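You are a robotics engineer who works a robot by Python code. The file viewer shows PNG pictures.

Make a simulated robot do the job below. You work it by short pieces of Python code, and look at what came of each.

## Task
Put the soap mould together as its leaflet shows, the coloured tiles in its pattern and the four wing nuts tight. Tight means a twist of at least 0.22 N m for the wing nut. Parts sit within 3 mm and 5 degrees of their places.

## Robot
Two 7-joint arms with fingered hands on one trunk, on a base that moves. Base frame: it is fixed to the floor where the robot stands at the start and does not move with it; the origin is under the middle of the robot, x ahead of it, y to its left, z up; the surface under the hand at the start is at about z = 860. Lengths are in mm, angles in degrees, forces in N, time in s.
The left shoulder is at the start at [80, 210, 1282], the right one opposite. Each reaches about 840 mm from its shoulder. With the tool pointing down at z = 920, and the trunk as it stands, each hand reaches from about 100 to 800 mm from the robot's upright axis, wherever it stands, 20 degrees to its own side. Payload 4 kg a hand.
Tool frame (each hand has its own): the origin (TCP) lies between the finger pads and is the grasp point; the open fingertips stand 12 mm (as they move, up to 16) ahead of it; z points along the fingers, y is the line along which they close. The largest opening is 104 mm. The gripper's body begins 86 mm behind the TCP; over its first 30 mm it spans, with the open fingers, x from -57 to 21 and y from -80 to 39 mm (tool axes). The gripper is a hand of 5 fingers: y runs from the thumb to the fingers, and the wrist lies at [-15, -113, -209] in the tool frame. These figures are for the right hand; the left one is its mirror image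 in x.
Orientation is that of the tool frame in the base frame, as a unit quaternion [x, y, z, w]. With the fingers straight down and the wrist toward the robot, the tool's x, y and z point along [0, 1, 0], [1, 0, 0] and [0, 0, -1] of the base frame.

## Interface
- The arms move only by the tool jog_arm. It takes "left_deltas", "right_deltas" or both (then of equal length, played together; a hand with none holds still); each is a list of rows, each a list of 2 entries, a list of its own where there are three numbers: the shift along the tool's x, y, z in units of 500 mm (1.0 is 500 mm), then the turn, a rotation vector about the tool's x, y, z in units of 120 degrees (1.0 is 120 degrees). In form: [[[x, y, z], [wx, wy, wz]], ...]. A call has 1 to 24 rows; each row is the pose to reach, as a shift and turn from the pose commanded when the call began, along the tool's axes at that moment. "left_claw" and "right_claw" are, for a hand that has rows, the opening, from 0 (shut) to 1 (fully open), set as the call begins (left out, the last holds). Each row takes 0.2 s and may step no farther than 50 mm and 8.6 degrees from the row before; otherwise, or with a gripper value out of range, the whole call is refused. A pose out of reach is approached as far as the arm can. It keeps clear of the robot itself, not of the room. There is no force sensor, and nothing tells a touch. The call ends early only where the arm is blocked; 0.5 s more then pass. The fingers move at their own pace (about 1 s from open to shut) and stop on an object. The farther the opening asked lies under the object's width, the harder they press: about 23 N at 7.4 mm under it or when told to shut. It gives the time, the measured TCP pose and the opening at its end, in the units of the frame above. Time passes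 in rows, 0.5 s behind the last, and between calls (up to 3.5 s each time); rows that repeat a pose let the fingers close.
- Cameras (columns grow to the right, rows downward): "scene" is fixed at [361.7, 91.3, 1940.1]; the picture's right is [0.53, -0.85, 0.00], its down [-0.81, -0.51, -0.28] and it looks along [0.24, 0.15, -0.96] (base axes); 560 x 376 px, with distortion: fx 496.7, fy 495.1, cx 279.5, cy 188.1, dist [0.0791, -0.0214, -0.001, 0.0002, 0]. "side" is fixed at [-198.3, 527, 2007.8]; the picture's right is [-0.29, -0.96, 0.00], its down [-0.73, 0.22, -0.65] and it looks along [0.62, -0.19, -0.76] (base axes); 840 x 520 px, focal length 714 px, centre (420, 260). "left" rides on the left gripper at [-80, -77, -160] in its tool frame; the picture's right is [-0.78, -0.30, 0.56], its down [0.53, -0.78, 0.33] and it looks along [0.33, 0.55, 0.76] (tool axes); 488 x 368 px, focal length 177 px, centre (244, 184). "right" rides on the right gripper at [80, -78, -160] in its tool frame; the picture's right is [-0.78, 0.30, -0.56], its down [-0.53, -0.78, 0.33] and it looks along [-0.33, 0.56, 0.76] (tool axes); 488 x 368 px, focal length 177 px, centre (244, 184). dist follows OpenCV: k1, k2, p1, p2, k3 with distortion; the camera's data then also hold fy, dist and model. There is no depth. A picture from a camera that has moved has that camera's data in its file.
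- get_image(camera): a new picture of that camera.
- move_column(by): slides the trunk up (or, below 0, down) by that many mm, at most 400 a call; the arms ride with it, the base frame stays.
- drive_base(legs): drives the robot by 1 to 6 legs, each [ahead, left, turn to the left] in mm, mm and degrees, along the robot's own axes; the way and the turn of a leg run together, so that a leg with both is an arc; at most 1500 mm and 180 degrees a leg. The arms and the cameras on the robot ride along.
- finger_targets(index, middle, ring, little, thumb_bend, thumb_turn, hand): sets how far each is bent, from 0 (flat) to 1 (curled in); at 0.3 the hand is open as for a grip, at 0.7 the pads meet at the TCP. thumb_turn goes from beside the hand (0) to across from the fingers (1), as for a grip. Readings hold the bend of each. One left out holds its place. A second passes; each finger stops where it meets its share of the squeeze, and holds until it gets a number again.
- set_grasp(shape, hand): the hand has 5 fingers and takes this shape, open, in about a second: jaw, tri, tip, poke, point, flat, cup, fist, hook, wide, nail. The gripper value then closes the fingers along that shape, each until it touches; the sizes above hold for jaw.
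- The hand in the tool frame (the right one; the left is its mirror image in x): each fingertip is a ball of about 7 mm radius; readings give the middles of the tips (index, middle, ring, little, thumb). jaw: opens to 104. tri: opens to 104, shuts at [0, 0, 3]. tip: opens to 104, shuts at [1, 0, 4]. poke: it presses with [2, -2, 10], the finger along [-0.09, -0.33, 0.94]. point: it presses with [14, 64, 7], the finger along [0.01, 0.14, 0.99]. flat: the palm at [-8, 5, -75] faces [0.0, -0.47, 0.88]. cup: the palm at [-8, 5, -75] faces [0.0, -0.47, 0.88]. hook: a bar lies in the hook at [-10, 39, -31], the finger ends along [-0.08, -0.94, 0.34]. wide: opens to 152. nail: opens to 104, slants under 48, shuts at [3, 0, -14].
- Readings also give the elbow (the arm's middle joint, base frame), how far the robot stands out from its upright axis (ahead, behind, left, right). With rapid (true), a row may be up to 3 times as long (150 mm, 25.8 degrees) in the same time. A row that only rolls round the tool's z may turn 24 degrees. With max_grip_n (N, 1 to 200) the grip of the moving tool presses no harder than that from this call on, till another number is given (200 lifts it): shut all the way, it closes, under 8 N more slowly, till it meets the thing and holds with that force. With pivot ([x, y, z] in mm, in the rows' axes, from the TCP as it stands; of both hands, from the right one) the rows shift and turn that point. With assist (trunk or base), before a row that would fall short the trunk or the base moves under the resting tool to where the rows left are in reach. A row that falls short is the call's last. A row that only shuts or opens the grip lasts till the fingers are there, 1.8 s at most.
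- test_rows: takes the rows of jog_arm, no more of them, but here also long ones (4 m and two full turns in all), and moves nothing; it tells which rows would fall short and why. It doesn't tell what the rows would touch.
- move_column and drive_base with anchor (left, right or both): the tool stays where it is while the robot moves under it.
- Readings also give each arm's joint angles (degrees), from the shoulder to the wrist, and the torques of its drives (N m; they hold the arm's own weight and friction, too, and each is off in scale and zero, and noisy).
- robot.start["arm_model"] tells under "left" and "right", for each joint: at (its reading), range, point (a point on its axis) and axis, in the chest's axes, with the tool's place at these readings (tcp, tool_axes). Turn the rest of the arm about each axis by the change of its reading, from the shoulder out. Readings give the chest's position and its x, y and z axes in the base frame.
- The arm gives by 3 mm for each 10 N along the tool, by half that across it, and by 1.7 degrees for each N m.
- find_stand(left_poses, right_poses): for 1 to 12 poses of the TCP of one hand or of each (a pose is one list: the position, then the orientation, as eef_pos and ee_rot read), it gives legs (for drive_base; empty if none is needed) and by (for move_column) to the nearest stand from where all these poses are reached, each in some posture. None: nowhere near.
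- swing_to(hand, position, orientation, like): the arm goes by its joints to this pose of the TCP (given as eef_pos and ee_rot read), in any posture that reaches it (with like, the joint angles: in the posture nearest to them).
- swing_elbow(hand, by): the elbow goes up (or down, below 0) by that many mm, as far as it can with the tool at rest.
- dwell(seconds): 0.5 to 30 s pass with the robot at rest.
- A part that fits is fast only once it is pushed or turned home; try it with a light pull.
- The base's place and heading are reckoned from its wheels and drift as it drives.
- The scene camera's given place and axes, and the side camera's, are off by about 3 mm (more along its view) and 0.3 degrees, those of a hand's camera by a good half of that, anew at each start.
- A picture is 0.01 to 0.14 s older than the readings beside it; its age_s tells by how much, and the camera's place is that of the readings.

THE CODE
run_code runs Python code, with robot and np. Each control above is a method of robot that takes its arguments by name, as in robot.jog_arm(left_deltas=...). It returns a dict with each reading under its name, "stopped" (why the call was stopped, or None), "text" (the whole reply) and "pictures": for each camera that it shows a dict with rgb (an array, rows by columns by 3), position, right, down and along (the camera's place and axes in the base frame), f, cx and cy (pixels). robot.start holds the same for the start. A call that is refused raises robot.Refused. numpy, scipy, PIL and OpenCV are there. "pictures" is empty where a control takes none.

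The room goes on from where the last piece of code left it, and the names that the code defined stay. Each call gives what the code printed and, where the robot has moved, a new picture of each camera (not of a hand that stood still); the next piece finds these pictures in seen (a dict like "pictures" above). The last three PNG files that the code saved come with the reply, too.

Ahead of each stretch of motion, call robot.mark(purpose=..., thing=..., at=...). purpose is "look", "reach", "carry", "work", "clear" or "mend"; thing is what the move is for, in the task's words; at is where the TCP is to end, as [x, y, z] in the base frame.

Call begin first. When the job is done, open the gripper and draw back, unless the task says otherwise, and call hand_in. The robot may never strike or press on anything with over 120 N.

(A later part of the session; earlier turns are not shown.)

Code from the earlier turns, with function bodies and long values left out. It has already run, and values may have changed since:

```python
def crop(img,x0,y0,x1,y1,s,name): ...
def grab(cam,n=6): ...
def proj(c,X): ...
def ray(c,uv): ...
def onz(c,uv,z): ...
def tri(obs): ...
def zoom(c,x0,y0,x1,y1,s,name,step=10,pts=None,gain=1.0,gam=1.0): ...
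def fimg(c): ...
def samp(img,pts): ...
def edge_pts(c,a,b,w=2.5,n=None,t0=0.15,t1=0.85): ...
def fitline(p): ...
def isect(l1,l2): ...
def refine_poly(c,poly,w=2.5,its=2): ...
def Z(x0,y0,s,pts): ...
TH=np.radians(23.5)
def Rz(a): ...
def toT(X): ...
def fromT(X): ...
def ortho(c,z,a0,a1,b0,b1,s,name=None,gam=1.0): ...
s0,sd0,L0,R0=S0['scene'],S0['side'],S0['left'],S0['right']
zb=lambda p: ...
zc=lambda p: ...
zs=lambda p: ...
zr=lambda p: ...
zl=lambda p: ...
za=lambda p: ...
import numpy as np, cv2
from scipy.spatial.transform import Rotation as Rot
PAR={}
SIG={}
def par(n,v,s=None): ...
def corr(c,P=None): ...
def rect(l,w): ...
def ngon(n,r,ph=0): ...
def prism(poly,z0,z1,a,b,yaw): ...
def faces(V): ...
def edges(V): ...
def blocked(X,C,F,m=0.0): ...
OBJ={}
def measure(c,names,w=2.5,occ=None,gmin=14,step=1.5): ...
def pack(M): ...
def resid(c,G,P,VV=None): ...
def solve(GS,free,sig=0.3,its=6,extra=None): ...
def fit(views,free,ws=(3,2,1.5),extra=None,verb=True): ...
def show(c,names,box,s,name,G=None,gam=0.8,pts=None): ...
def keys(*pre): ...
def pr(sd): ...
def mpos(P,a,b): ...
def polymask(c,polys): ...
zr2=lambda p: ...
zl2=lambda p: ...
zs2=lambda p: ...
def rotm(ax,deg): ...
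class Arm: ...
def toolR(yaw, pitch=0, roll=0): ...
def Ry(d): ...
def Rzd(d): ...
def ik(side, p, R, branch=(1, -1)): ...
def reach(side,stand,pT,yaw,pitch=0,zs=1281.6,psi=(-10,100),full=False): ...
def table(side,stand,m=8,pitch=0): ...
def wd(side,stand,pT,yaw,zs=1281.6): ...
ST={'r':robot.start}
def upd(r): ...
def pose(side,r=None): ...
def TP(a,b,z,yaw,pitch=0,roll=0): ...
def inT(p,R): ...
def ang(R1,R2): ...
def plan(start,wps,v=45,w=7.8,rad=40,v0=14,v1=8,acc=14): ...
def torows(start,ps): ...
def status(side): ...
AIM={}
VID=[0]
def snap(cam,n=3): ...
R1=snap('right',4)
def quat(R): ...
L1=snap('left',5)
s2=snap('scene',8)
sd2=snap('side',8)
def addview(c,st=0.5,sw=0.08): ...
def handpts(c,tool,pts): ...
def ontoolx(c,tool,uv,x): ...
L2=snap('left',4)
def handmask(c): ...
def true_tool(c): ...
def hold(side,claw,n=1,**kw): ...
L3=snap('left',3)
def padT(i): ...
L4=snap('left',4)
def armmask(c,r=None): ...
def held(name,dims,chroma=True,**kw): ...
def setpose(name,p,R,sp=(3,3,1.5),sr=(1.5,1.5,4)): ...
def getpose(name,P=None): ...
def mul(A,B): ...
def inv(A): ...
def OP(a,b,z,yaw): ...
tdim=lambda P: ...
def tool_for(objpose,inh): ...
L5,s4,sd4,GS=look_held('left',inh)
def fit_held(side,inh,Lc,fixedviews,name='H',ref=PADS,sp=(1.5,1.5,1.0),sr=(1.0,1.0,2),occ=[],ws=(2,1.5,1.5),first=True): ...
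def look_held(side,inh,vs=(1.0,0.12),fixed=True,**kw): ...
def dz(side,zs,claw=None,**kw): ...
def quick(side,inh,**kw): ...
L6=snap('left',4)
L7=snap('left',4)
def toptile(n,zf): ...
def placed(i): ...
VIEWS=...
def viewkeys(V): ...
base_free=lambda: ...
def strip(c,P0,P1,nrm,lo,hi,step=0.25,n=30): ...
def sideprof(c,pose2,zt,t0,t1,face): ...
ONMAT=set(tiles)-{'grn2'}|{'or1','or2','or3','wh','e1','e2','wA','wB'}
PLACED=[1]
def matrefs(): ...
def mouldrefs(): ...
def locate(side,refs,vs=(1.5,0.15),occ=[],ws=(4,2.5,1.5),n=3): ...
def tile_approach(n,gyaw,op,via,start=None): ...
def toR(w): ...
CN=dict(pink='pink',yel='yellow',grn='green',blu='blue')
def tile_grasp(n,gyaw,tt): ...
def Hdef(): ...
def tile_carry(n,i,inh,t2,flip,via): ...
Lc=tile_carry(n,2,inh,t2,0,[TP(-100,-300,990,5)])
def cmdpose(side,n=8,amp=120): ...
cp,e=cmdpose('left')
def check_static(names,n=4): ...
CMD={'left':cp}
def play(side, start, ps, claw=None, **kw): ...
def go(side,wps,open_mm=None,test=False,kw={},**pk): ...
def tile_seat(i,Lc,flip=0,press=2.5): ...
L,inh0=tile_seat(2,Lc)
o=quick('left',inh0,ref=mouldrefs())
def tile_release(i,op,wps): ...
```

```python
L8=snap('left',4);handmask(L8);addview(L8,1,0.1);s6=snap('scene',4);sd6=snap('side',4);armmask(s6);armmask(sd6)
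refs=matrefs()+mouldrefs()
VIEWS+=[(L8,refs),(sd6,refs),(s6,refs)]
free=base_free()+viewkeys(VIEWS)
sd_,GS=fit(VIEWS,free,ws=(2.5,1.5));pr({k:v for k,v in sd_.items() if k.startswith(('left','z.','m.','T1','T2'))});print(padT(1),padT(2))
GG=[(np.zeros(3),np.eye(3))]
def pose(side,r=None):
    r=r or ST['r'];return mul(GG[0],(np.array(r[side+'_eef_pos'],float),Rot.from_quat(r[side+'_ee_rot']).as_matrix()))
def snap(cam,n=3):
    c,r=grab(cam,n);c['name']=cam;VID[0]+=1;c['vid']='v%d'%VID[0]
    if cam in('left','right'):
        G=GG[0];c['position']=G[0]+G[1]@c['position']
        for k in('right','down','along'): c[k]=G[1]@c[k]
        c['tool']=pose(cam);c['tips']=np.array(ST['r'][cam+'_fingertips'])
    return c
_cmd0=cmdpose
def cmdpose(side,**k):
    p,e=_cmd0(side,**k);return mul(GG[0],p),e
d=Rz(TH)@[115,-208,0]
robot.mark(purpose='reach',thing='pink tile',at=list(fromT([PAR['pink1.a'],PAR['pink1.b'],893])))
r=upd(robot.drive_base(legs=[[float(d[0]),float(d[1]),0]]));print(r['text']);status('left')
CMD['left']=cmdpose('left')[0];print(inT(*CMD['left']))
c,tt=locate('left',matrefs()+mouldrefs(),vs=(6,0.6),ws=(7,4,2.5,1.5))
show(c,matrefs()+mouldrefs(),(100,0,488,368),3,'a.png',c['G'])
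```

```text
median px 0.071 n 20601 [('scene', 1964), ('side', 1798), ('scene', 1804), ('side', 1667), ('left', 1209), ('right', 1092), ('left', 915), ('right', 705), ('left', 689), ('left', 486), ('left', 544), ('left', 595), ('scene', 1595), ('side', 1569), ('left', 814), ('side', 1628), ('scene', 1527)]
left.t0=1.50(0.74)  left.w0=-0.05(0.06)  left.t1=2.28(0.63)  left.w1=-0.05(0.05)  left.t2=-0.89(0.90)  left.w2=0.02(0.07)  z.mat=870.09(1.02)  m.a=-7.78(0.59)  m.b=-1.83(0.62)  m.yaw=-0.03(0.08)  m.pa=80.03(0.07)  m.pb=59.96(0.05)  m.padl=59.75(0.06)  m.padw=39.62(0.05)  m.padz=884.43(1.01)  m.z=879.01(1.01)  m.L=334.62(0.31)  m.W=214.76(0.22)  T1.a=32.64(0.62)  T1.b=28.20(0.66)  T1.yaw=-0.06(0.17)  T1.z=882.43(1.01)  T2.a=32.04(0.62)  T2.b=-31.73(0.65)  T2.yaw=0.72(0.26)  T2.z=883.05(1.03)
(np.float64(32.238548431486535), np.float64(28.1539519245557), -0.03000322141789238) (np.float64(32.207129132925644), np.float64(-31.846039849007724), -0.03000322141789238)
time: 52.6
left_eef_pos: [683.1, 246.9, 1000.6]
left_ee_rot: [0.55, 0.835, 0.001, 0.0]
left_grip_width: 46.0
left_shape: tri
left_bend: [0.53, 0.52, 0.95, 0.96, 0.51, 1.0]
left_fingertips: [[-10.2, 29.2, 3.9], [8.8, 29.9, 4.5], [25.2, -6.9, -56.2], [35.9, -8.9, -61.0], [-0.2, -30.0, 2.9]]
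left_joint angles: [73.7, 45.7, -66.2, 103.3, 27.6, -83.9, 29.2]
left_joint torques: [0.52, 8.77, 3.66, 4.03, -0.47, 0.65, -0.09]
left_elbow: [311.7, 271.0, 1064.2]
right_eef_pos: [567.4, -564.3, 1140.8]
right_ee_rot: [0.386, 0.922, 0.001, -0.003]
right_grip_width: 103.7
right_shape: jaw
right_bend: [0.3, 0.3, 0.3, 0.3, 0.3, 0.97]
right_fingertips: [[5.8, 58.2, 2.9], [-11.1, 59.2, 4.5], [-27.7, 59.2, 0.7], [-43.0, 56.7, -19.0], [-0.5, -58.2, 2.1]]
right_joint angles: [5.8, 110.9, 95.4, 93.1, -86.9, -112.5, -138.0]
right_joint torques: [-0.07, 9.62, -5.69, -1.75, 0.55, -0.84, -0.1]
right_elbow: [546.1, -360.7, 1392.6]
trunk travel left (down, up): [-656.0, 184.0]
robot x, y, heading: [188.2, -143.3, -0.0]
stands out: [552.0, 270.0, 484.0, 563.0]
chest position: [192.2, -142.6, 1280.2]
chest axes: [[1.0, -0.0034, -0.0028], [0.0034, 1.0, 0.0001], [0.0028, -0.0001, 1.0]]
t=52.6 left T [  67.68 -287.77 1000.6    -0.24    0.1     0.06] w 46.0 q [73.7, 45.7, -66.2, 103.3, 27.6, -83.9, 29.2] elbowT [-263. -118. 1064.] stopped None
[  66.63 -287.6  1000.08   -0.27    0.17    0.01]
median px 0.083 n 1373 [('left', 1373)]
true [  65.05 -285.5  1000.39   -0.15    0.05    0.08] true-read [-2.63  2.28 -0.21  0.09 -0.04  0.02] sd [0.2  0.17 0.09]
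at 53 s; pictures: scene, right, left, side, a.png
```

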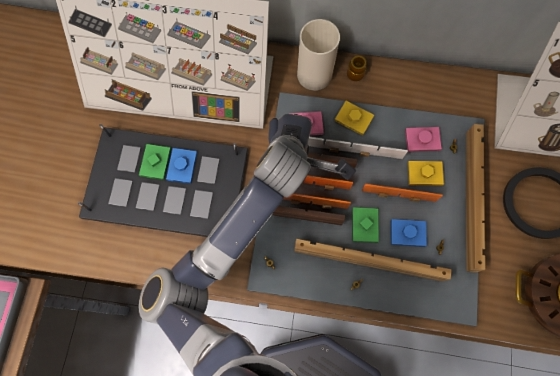

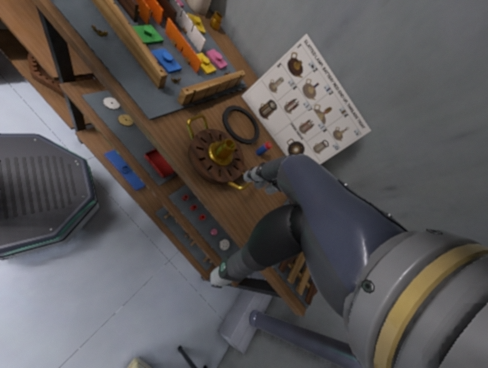

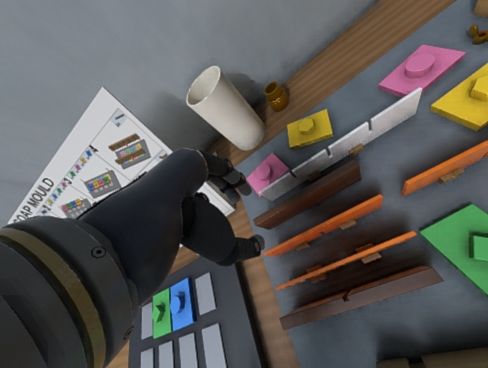

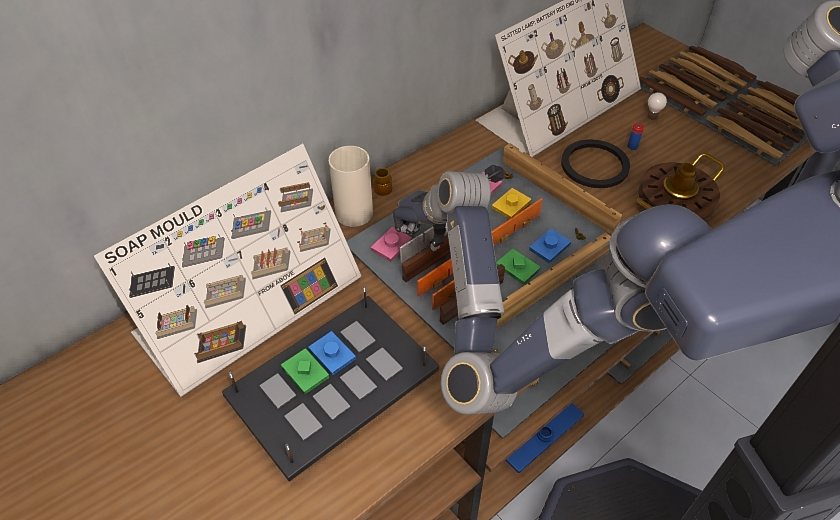

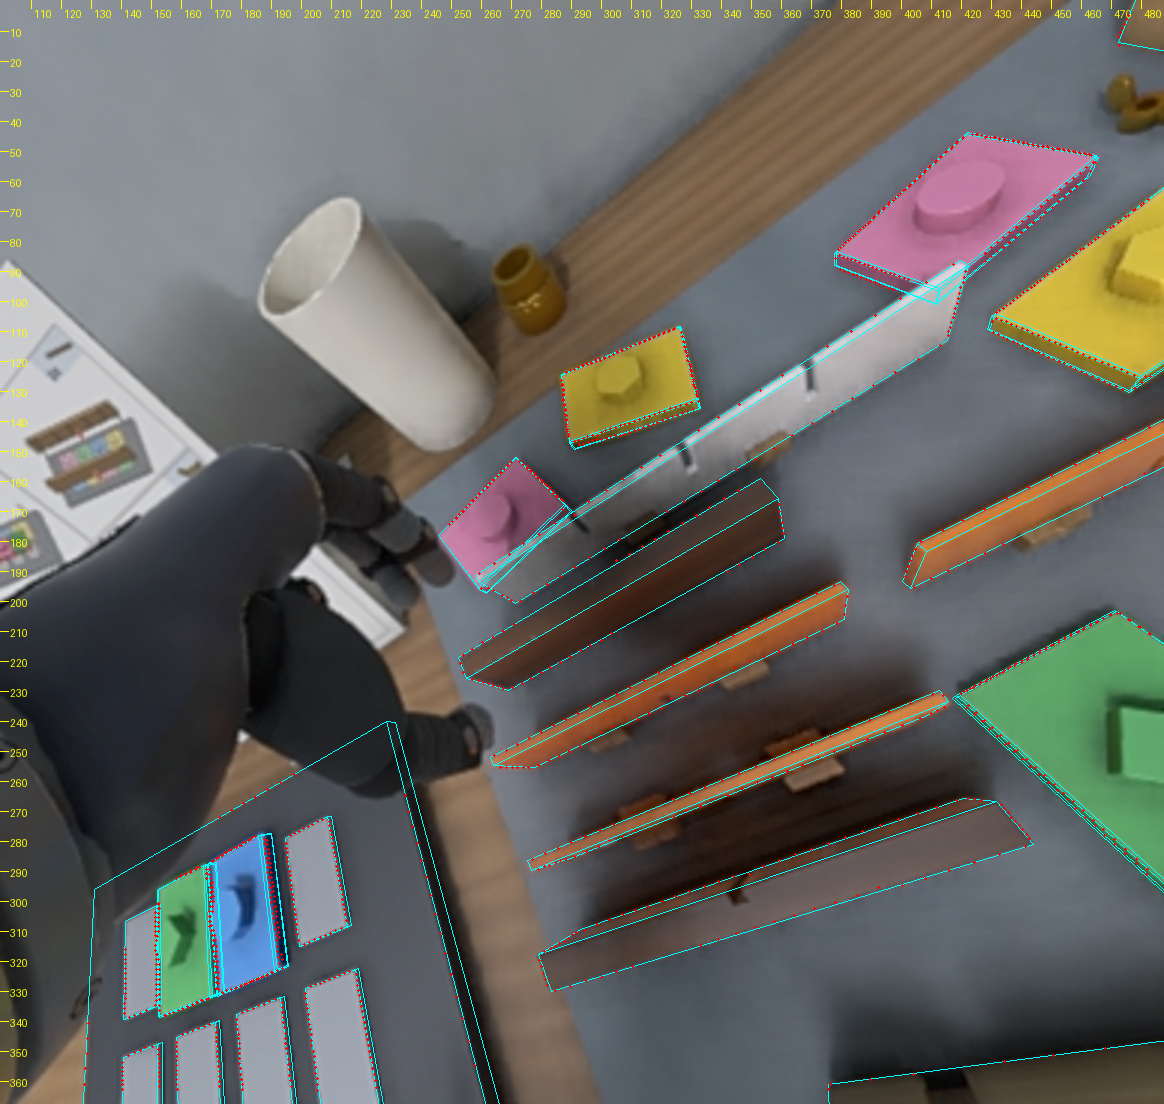

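```python
GG[0]=(Rz(TH)@np.array([-1.7,1.7,0]),np.eye(3));CMD['left']=mul(GG[0],CMD['left'])
print('thumb pin',ontoolx(L2,L2['tool'],(255,242),-9),'outer',ontoolx(L2,L2['tool'],(255,252),0),'mcp',ontoolx(L2,L2['tool'],(228,263),0),'index pip',ontoolx(L2,L2['tool'],(229,165),-16),ontoolx(L2,L2['tool'],(228,159),-9),'dip',ontoolx(L2,L2['tool'],(243,179),-16))
par('cup.a',305);par('cup.b',-295);par('cup.r',38);par('cup.h',150)
OBJ['cup']=dict(f=lambda P:prism(ngon(16,P['cup.r']),870,870+P['cup.h'],P['cup.a'],P['cup.b'],0),mg=1)
sd,GS=fit([(x,['cup']) for x in (s2,sd2,R0,L0,c)],keys('cup'),ws=(8,5,3,2));pr(sd)
show(sd2,['cup'],(300,130,400,240),6,'a.png',GS[1][1]);show(c,['cup'],(170,50,300,170),6,'b.png',GS[4][1])
```

```text
thumb pin [ -9.   -39.65 -21.34] outer [  0.   -44.18 -10.19] mcp [  0.   -53.45 -53.07] index pip [-16.    39.45 -33.66] [ -9.    64.58 -17.  ] dip [-16.    30.06 -12.65]
median px 0.115 n 353 [('scene', 90), ('side', 80), ('right', 46), ('left', 57), ('left', 80)]
cup.a=315.71(0.18)  cup.b=-296.02(0.08)  cup.r=42.67(0.08)  cup.h=149.72(0.16)
at 53 s; pictures: a.png, b.png
```

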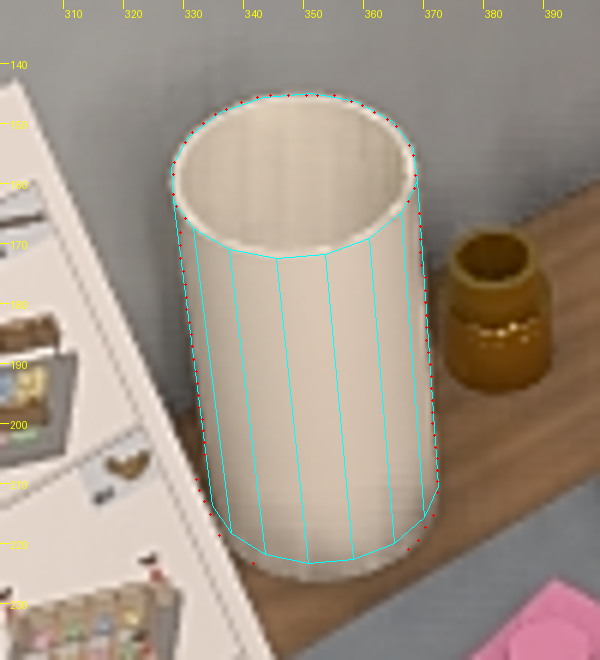

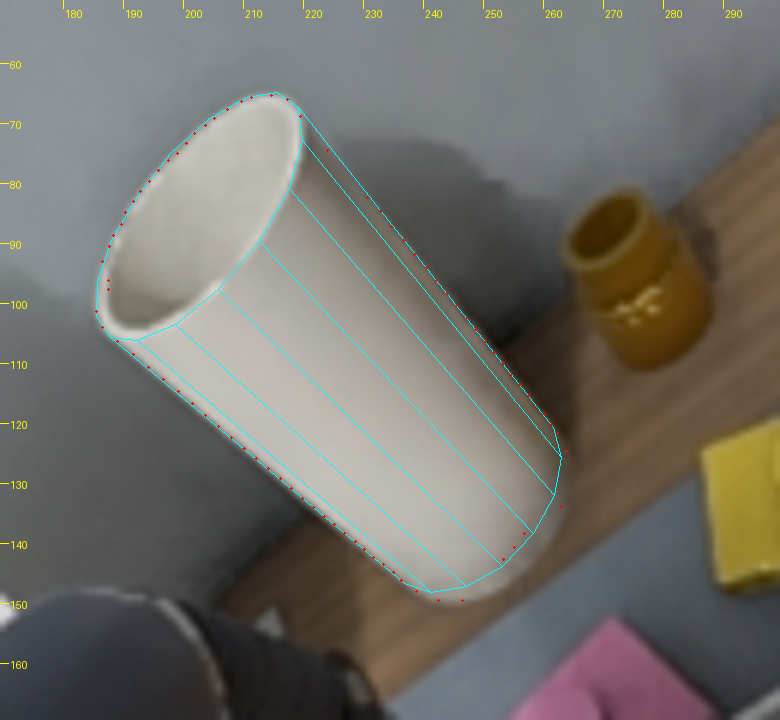

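```python
def tile_approach(n,gyaw,op,via,z=912):
    robot.mark(purpose='reach',thing=CN[n[:-1]]+' tile',at=list(fromT([PAR[n+'.a'],PAR[n+'.b'],893])))
    a,b=PAR[n+'.a'],PAR[n+'.b']
    wps=via+[TP(a,b,985,gyaw),TP(a,b,z,gyaw)]
    r=go('left',wps,test=True)
    assert 'every row' in r['text']
    go('left',wps,open_mm=op,rad=35)
    c,tt=locate('left',matrefs());print('want',np.round([a,b,z,gyaw],2))
    show(c,[n+'t',n+'k'],(170,130,340,300),5,'a.png',c['G'])
    return c,tt
n='pink1';gy=-42
c,tt=tile_approach(n,gy,46,[])
```

```text
10 rows: every row is in reach
t=55.0 left T [ 180.51 -294.76  912.7   -41.89   -0.11   -0.02] w 46.0 q [56.3, 56.1, -58.1, 52.9, 66.5, -59.9, -37.7] elbowT [-187. -142. 1107.] stopped None
median px 0.104 n 736 [('left', 736)]
true [ 179.88 -292.71  911.96  -41.68   -0.06   -0.17] true-read [-0.64  2.06 -0.74  0.21  0.05 -0.15] sd [0.15 0.14 0.09]
want [ 179.5  -293.66  912.    -42.  ]
at 55 s; pictures: scene, left, side, a.png
```

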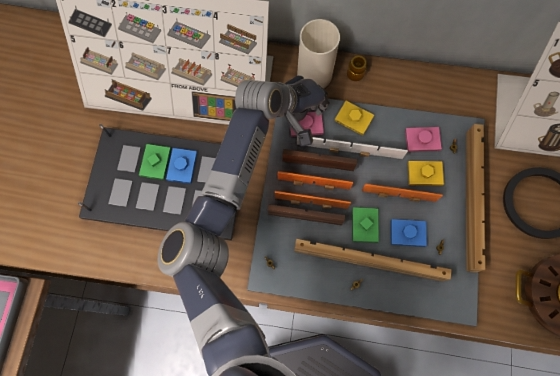

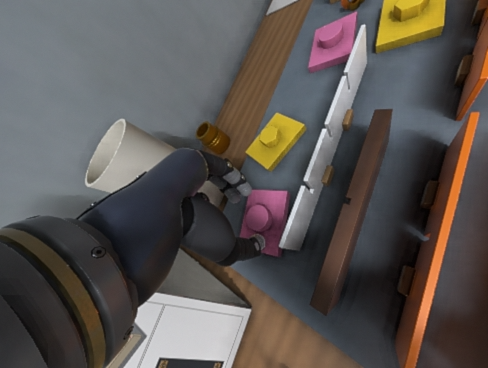

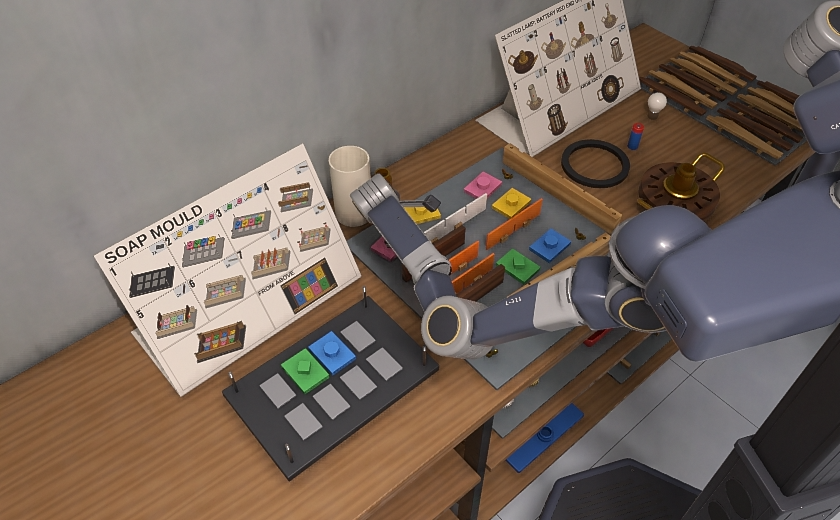

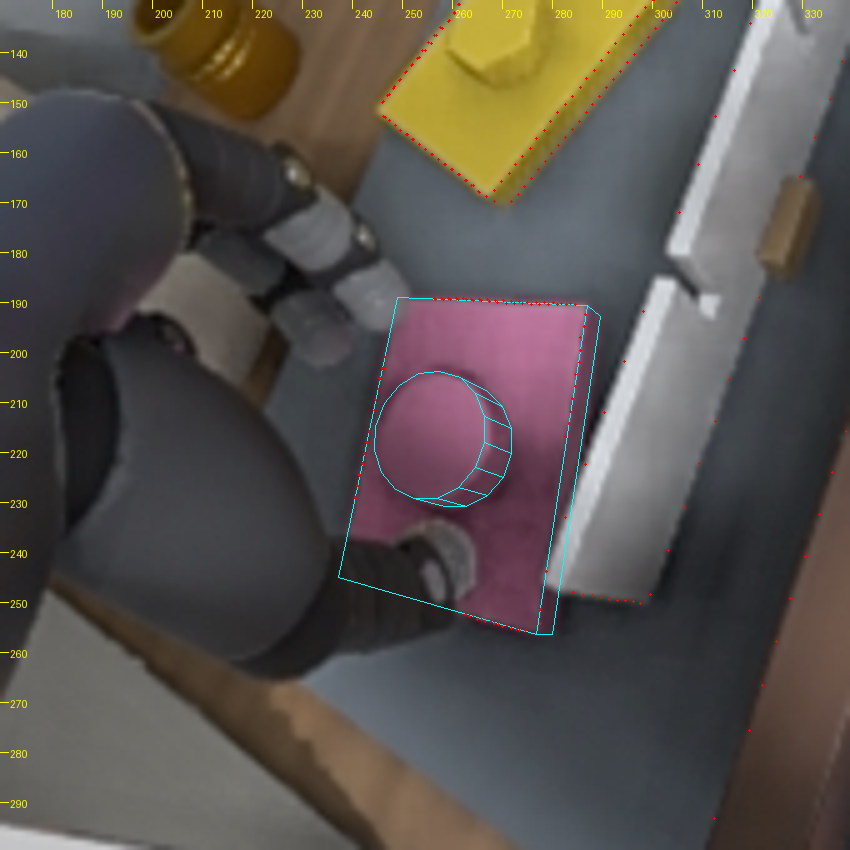

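```python
def tile_grasp(n,gyaw,tt):
    g=TP(PAR[n+'.a'],PAR[n+'.b'],892.6,gyaw)
    play('left',tt,plan(tt,[g],v=8,v0=7,v1=4,w=2))
    hold('left',0);status('left');print(ST['r']['left_fingertips'])
    ONMAT.discard(n)
    c,t2=locate('left',matrefs(),occ=[n])
    old=[PAR[n+k] for k in('.a','.b','.yaw')]
    fit([(c,[n,n+'t'],list(ONMAT))],[n+'.a',n+'.b',n+'.yaw'],ws=(4,3,2,1.5),verb=False);print('tile moved',np.array([PAR[n+k] for k in('.a','.b','.yaw')])-old)
    inh=mul(inv(t2),OP(PAR[n+'.a'],PAR[n+'.b'],PAR['z.mat']+5,PAR[n+'.yaw']))
    show(c,[n+'t'],(200,160,330,290),5,'a.png')
    return inh,t2
def tile_carry(n,i,inh,t2,flip,via):
    a,b,y=padT(i);robot.mark(purpose='carry',thing=CN[n[:-1]]+' tile',at=list(fromT([a,b,905])))
    p=inT(*CMD['left']);w=tool_for(OP(a,b,903,y+flip),inh);q=inT(*w)
    wps=[TP(p[0],p[1],985,p[3])]+via+[TP(q[0],q[1],980,q[3]),TP(q[0],q[1],q[2],q[3])]
    r=go('left',wps,test=True);assert 'every row' in r['text']
    go('left',wps,v0=10,rad=35)
    Lc,s,d,GS=look_held('left',inh,ref=mouldrefs(),vs=(1.5,0.15),sp=(1.5,1.5,1.0),sr=(1.0,1.0,3))
    print('pad',np.round(padT(i),2));show(Lc,['Ht'],(200,160,330,290),5,'b.png',GS[0][1])
    u=proj(corr(d),getpose('H')[0])[0];show(d,['Ht'],(u[0]-45,u[1]-40,u[0]+45,u[1]+40),7,'c.png',GS[2][1])
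    return Lc
inh,t2=tile_grasp(n,gy,tt)
Lc=tile_carry(n,0,inh,t2,0,[TP(50,-190,990,-10)])
```

```text
t=58.1 left T [ 181.08 -295.23  893.    -42.46   -0.2    -0.16] w 20.0 q [55.3, 54.7, -57.7, 50.2, 66.9, -58.1, -40.6] elbowT [-188. -148. 1098.] stopped None
[[-8.8, 16.5, 3.6], [7.7, 15.5, 4.0], [25.8, -7.2, -61.4], [35.8, -8.2, -66.9], [-0.9, -20.9, 2.5]]
median px 0.105 n 577 [('left', 577)]
true [ 180.03 -295.5   891.64  -42.37   -0.2    -0.35] true-read [-1.05 -0.28 -1.36  0.09  0.   -0.19] sd [0.14 0.14 0.09]
tile moved [-1.5   1.32 -0.75]
16 rows: every row is in reach
t=62.1 left T [ 35.24  90.63 918.9   35.65  -0.22  -0.27] w 18.5 q [92.5, 44.1, -43.0, 67.1, 24.6, -64.4, 7.3] elbowT [-324.  -95. 1058.] stopped None
median px 0.105 n 146 [('left', 82), ('scene', 2), ('side', 62)]
H.a=34.06(+3.3,s0.1)  H.b=90.91(+0.6,s0.2)  H.z=902.69(+1.2,s0.3)  H.ra=0.28(+0.2,s0.6)  H.rb=0.29(-0.4,s0.5)  H.yaw=-0.57(-0.6,s0.3)
tool true [ 34.46  91.65 917.98  35.66  -0.39  -0.14] read [ 35.24  90.63 918.9   35.65  -0.22  -0.27]
pad [32.27 88.15 -0.03]
at 62 s; pictures: scene, left, side, a.png, b.png, c.png
```

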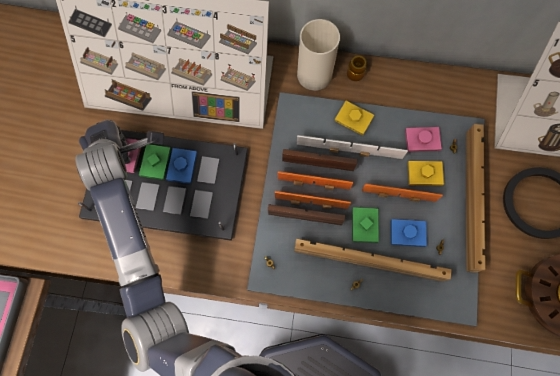

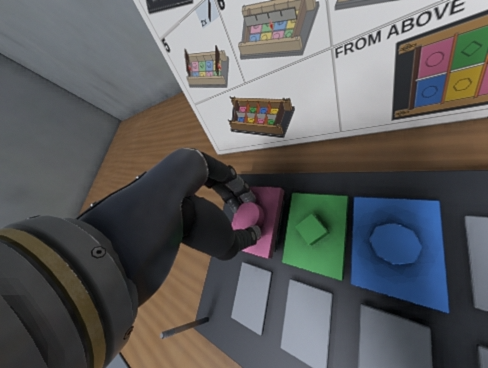

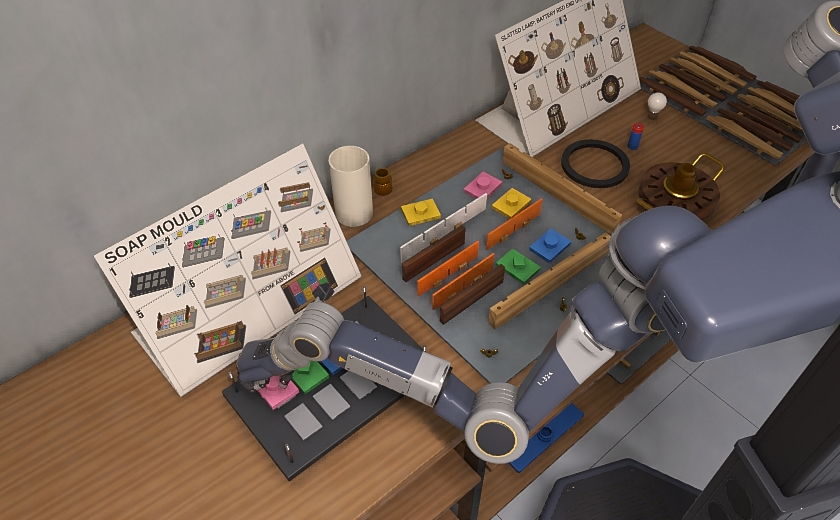

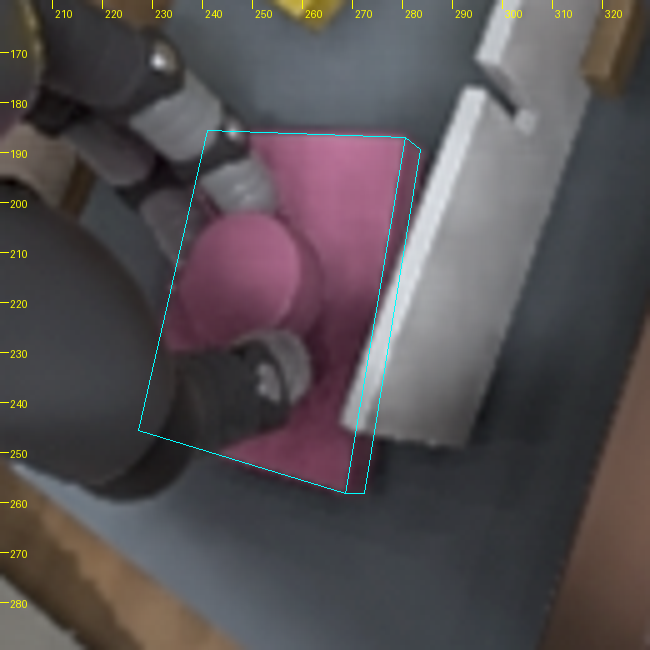

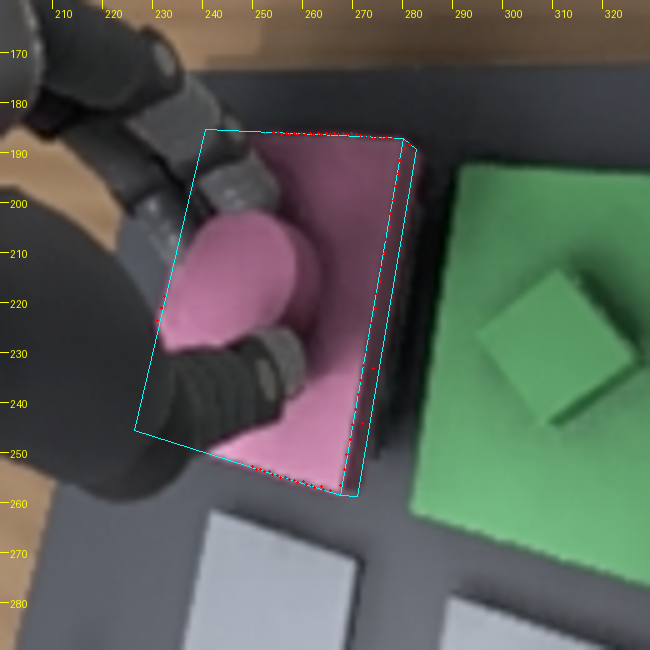

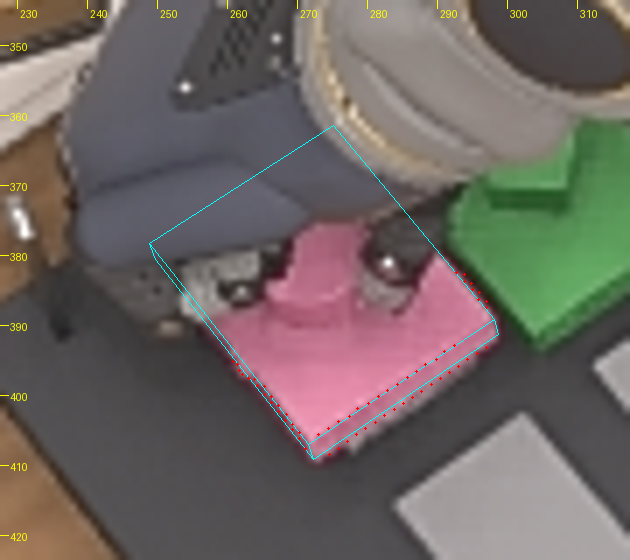

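```python
def campose(c):
    R=np.stack([c['right'],c['down'],c['along']],1);U,_,Vt=np.linalg.svd(R);return c['position'],U@Vt
Ms=[]
for x in [L1,L2,L3,L4,L5,L6,L7,L8,c,Lc,L]:
    m=mul(inv(x['tool']),campose(x));Ms.append(m);print(m[0],np.degrees(Rot.from_matrix(Ms[0][1].T@m[1]).as_rotvec()))
r=robot.get_image(camera='left');print(r.keys())
print(inh[0],mul(inv(true_tool(Lc)),getpose('H'))[0],inT(*t2))
```

```text
[ -79.97  -77.88 -160.64] [0. 0. 0.]
[ -78.57  -78.25 -160.8 ] [ 0.04  0.05 -0.  ]
[ -77.21  -78.94 -159.98] [ 0.09 -0.05  0.05]
[ -78.91  -74.66 -158.6 ] [ 0.17 -0.11 -0.09]
[ -79.31  -76.11 -159.01] [ 0.04  0.13 -0.14]
[ -80.36  -76.86 -160.12] [ 0.05 -0.04 -0.15]
[ -78.93  -76.83 -158.2 ] [0.07 0.06 0.03]
[ -79.39  -76.41 -160.17] [-0.   -0.08 -0.13]
[ -79.23  -77.94 -159.48] [0.23 0.04 0.01]
[ -80.44  -76.85 -160.23] [ 0.15 -0.11 -0.03]
[ -79.31  -77.22 -160.37] [ 0.06  0.06 -0.07]
dict_keys(['stopped', 'text', 'taken', 'pictures'])
[ 1.08 -3.67 16.54] [-0.39 -0.65 15.3 ] [ 180.03 -295.5   891.64  -42.37   -0.2    -0.35]
at 62 s; pictures: none, as the robot has not moved
```

```python
MOUNT={'left':(np.array([-79.6,-77.1,-159.9]),Rot.from_matrix([m[1] for m in Ms]).mean().as_matrix())}
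print(MOUNT['left'][1].T)
mr=[mul(inv(pose('right',robot.start) if False else (np.array(robot.start['right_eef_pos']),Rot.from_quat(robot.start['right_ee_rot']).as_matrix())),campose(R0)),mul(inv(R1['tool']),campose(R1))]
for m in mr: print(m[0],m[1].T.round(3).tolist())
Mx=np.diag([-1,1,1.]);MOUNT['right']=(np.array([79.8,-77.7,-160.]),Rot.from_matrix([m[1] for m in mr]+[Mx@MOUNT['left'][1]@Mx]).mean().as_matrix())
_snap=snap
def snap(cam,n=3):
    c=_snap(cam,n)
    if cam in MOUNT: c['read']=c['tool'];c['tool']=mul(campose(c),inv(MOUNT[cam]))
    return c
for x in [L1,L2,L4,L6,L7,L8,Lc]: x['tool']=mul(campose(x),inv(MOUNT['left']))
print(inT(*true_tool(Lc)),inT(*CMD['left']))
L,inh0=tile_seat(0,Lc,press=3)
```

```text
[[-0.78 -0.3   0.56]
 [ 0.53 -0.78  0.33]
 [ 0.33  0.56  0.76]]
[  80.17  -78.33 -160.5 ] [[-0.776, 0.296, -0.557], [-0.535, -0.777, 0.333], [-0.334, 0.556, 0.761]]
[  79.28  -76.   -159.79] [[-0.774, 0.297, -0.559], [-0.537, -0.776, 0.332], [-0.335, 0.557, 0.76]]
[ 35.29  91.44 918.55  35.65  -0.35  -0.02] [ 35.8   89.48 919.55  35.59  -0.    -0.  ]
t=63.5 left T [ 33.8   88.31 903.3   36.01   0.25  -0.05] w 19.9 q [92.7, 41.9, -43.1, 66.9, 23.2, -61.8, 7.4] elbowT [-328. -102. 1050.] stopped None
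aim [ 33.45  88.75 900.46  36.18  -0.17  -0.2 ] cmd [ 33.95  86.79 901.47  36.13   0.18  -0.17]
median px 0.087 n 147 [('left', 80), ('scene', 5), ('side', 62)]
H.a=32.02(+0.3,s0.1)  H.b=87.90(-0.3,s0.2)  H.z=887.27(+0.6,s0.3)  H.ra=-0.32(-0.6,s0.5)  H.rb=-1.25(-1.1,s0.5)  H.yaw=-0.30(-0.2,s0.3)
tool true [ 32.85  88.75 902.51  36.13   0.14   0.02] read [ 34.15  89.37 902.9   36.08   0.3   -0.04]
pad (np.float64(32.26996773004742), np.float64(88.15394369811911), -0.03000322141789238)
at 64 s; pictures: scene, left, side, b.png
```

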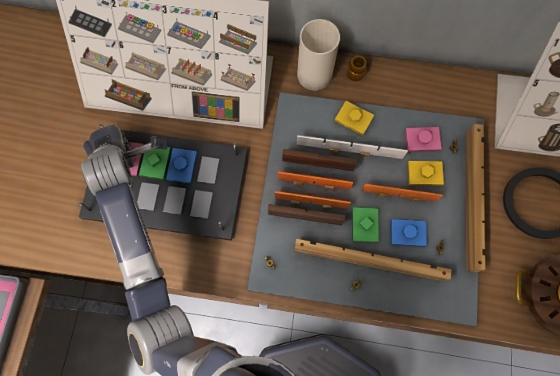

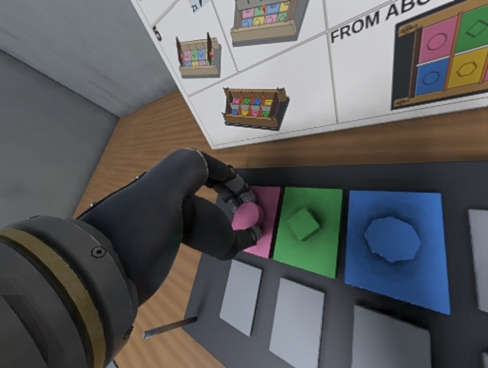

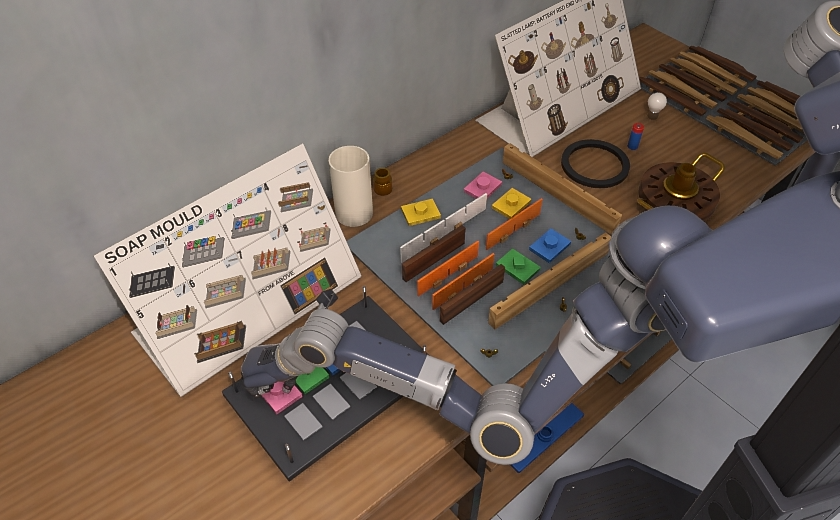

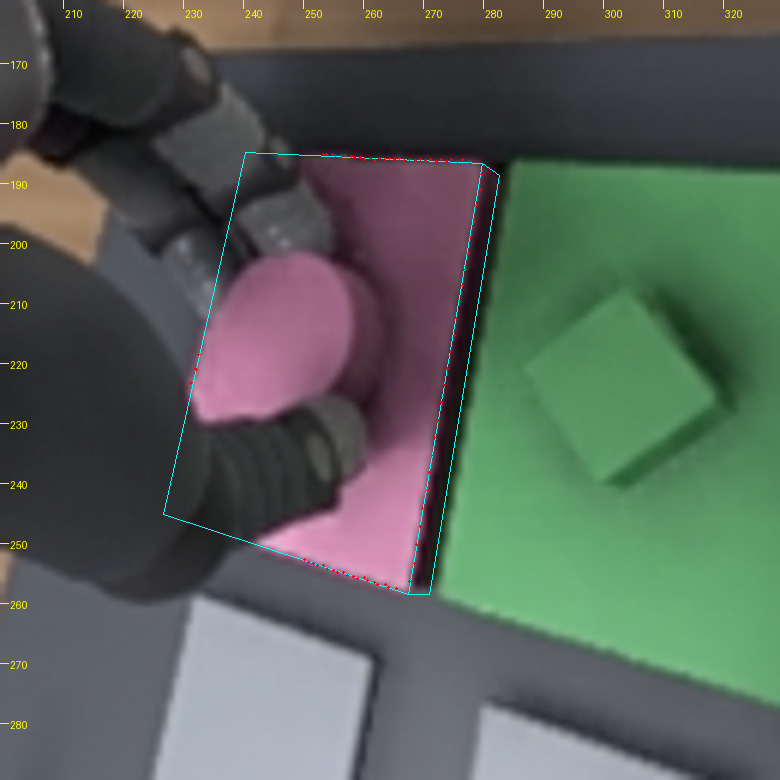

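```python
def let_go(i,op):
    p=CMD['left'];robot.mark(purpose='clear',thing='tile',at=list(p[0]+[0,0,80]))
    hold('left',op);placed(i);PLACED.append(i);return (p[0]+[0,0,85],p[1])
def do_tile(n,gy,op,i,via1,via2,flip=0):
    c,tt=tile_approach(n,gy,op,via1)
    assert np.linalg.norm(inT(*tt)[:3]-[PAR[n+'.a'],PAR[n+'.b'],912])<5
    inh,t2=tile_grasp(n,gy,tt)
    assert 13<ST['r']['left_grip_width']<30
    Lc=tile_carry(n,i,inh,t2,flip,via2)
    a,b,y=padT(i)
    assert abs(PAR['H.a']-a)<5 and abs(PAR['H.b']-b)<5 and abs(PAR['H.ra'])<3 and abs(PAR['H.rb'])<3 and abs((PAR['H.yaw']+90)%180-90)<6
    L,inh0=tile_seat(i,Lc,flip=flip,press=3)
    return L
up=let_go(0,46)
L=do_tile('yel1',PAR['yel1.yaw']-120,44,3,[up,TP(40,-190,995,-15)],[TP(50,-220,995,10)],flip=180)
```

```text
19 rows: every row is in reach
t=69.4 left T [ 211.7  -400.36  909.4   -51.34    0.08    0.24] w 44.4 q [35.6, 60.4, -47.5, 36.1, 65.0, -58.6, -45.3] elbowT [-137. -219. 1121.] stopped None
median px 0.136 n 690 [('left', 690)]
true [ 210.57 -399.19  908.85  -51.05    0.21    0.04] true-read [-1.51  0.74 -1.58  0.18  0.17 -0.24] sd [0.21 0.2  0.14]
want [ 210.47 -401.84  912.    -51.48]
t=72.0 left T [ 210.16 -405.14  894.1   -51.81   -0.03    0.23] w 19.8 q [34.4, 59.7, -46.9, 33.8, 65.5, -57.0, -47.4] elbowT [-138. -226. 1119.] stopped None
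[[-9.3, 16.2, 3.6], [10.4, 15.2, 2.6], [25.6, -7.0, -60.8], [35.4, -8.3, -66.9], [-0.9, -17.6, 2.9]]
median px 0.158 n 541 [('left', 541)]
true [ 209.49 -402.54  893.85  -51.55    0.22    0.01] true-read [-1.09 -0.24 -1.56  0.22  0.24 -0.26] sd [0.2  0.22 0.19]
tile moved [0.28 0.18 8.25]
19 rows: every row is in reach
t=76.2 left T [ 33.7  -92.22 921.3   51.57  -0.16  -0.04] w 18.2 q [82.6, 29.7, -54.7, 93.2, -3.2, -85.6, 48.8] elbowT [-326. -159. 1013.] stopped None
median px 0.188 n 191 [('left', 112), ('scene', 0), ('side', 79)]
H.a=31.67(-0.5,s0.1)  H.b=-90.33(+1.1,s0.2)  H.z=901.05(-2.3,s0.3)  H.ra=-2.27(-2.1,s0.5)  H.rb=-0.48(-0.6,s0.5)  H.yaw=175.81(-4.2,s0.3)
tool true [ 33.34 -92.35 922.08  51.67  -0.18   0.02] read [ 33.04 -92.59 921.16  51.76  -0.16  -0.09]
pad [ 32.18 -91.85  -0.03]
t=78.1 left T [ 34.51 -94.87 906.1   55.47  -0.66   1.41] w 18.0 q [80.0, 28.9, -55.1, 90.4, -7.5, -85.7, 54.1] elbowT [-322. -163. 1013.] stopped None
aim [ 34.14 -94.23 905.56  55.83  -0.57   1.34] cmd [ 34.11 -94.76 905.25  55.81  -0.39   1.32]
median px 0.151 n 175 [('left', 113), ('scene', 0), ('side', 62)]
H.a=33.20(+0.1,s0.1)  H.b=-92.67(-0.2,s0.2)  H.z=886.24(+0.6,s0.3)  H.ra=-1.49(-0.6,s0.6)  H.rb=-0.36(-0.2,s0.5)  H.yaw=179.79(+0.1,s0.3)
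tool true [ 35.07 -94.85 906.59  55.5   -0.62   1.34] read [ 34.6  -94.47 907.04  55.55  -0.58   1.35]
pad (np.float64(32.17570983436476), np.float64(-91.84603162257115), -0.03000322141789238)
at 78 s; pictures: scene, left, side, a.png, c.png, b.png
```

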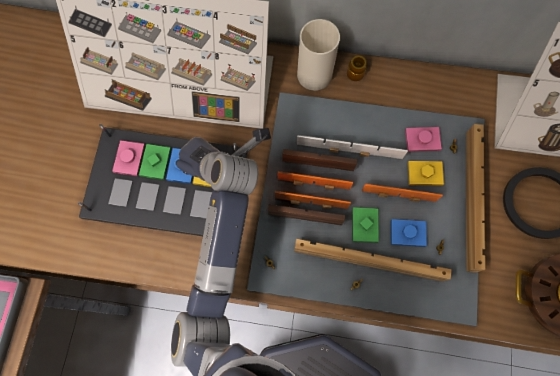

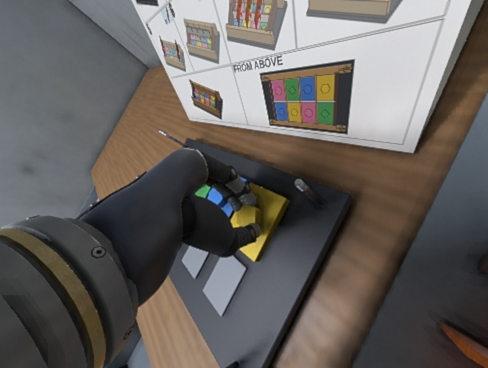

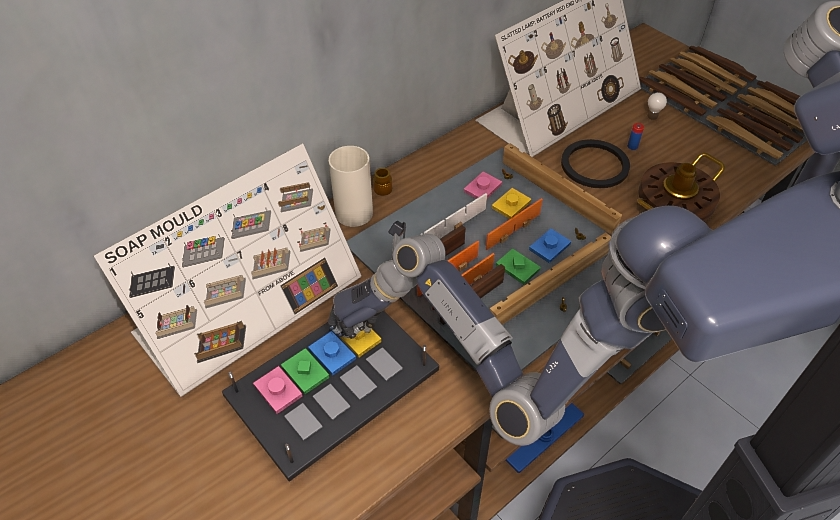

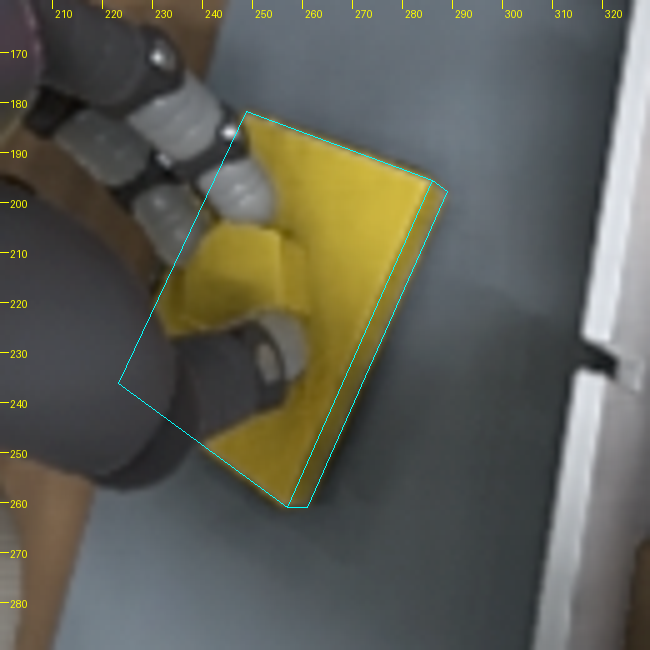

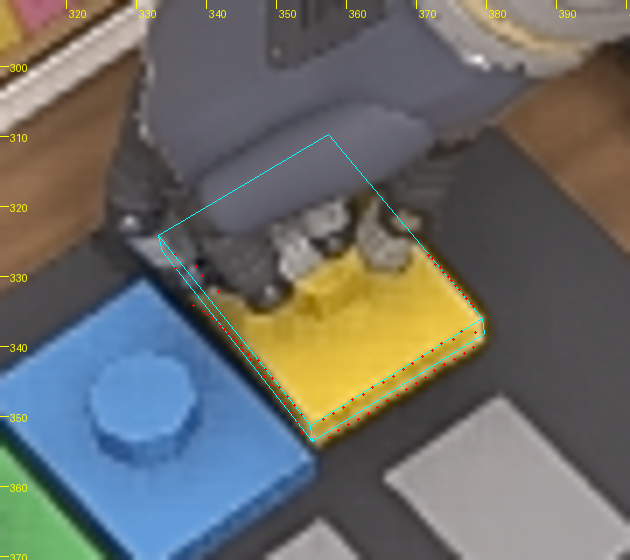

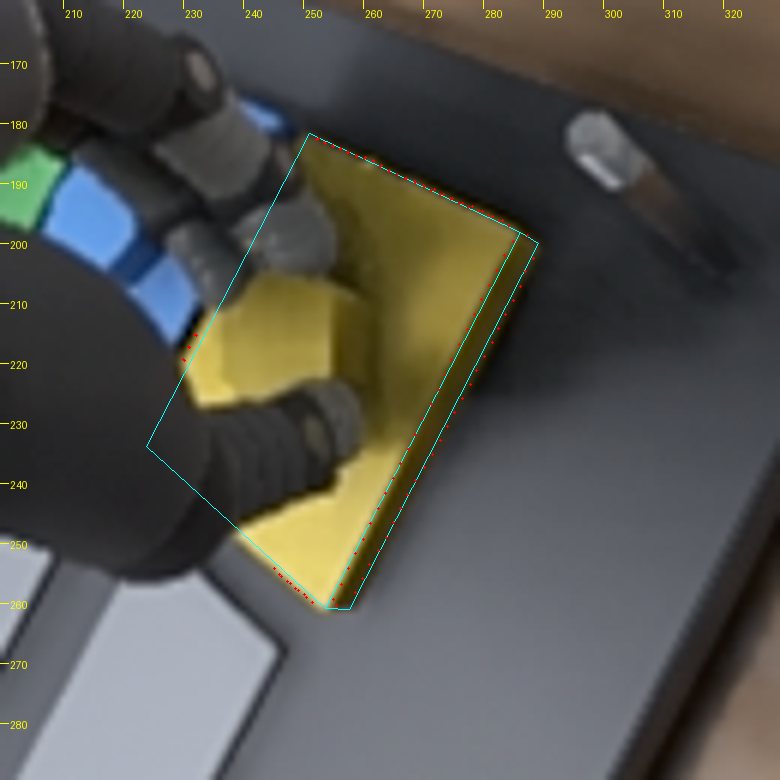

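```python
def check_tiles(idx,n=5):
    s=snap('scene',n);d=snap('side',n);armmask(s);armmask(d)
    nm=['T%d'%i for i in idx]+['T%dt'%i for i in idx];occ=['T%d'%i for i in PLACED]
    for i in idx: SIG['T%d.z'%i]=1.5
    sd,GS=fit([(s,nm,occ),(d,nm,occ)],[k for i in idx for k in keys('T%d.'%i)],ws=(2,1.5,1.5))
    for i in idx:
        a,b,y=padT(i);n='T%d'%i;print(n,np.round([PAR[n+'.a']-a,PAR[n+'.b']-b,PAR[n+'.yaw']-y,PAR[n+'.z']],2),np.round([sd[n+k] for k in('.a','.b','.yaw','.z')],2))
    return s,d
up=let_go(3,44)
n='blu1';gy=PAR['blu1.yaw']+45
c,tt=tile_approach(n,gy,44,[up])
s,d=check_tiles([0,1,2,3]);zoom(d,240,300,410,430,7,'b.png',gam=0.7)
```

```text
18 rows: every row is in reach
t=83.6 left T [ -41.76 -546.4   914.2   -39.92   -0.11   -0.03] w 44.3 q [46.5, 31.2, -75.5, 100.6, 18.8, -71.6, 20.7] elbowT [-251. -210. 1026.] stopped None
median px 0.091 n 445 [('left', 445)]
true [ -43.04 -544.74  912.89  -39.79    0.1    -0.15] true-read [-0.03  1.3   0.29  0.19  0.24 -0.01] sd [0.28 0.21 0.11]
want [ -42.21 -546.72  912.    -39.81]
median px 0.078 n 998 [('scene', 461), ('side', 537)]
T0 [ -0.34  -0.77   0.08 882.81] [0.19 0.1  0.24 0.32]
T1 [  0.15   0.07  -0.02 882.68] [0.19 0.12 0.27 0.35]
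T2 [  0.    -0.23   0.62 882.55] [0.19 0.12 0.26 0.34]
T3 [ -0.62   0.53   0.15 882.77] [0.19 0.12 0.26 0.34]
at 84 s; pictures: scene, left, side, a.png, b.png
```

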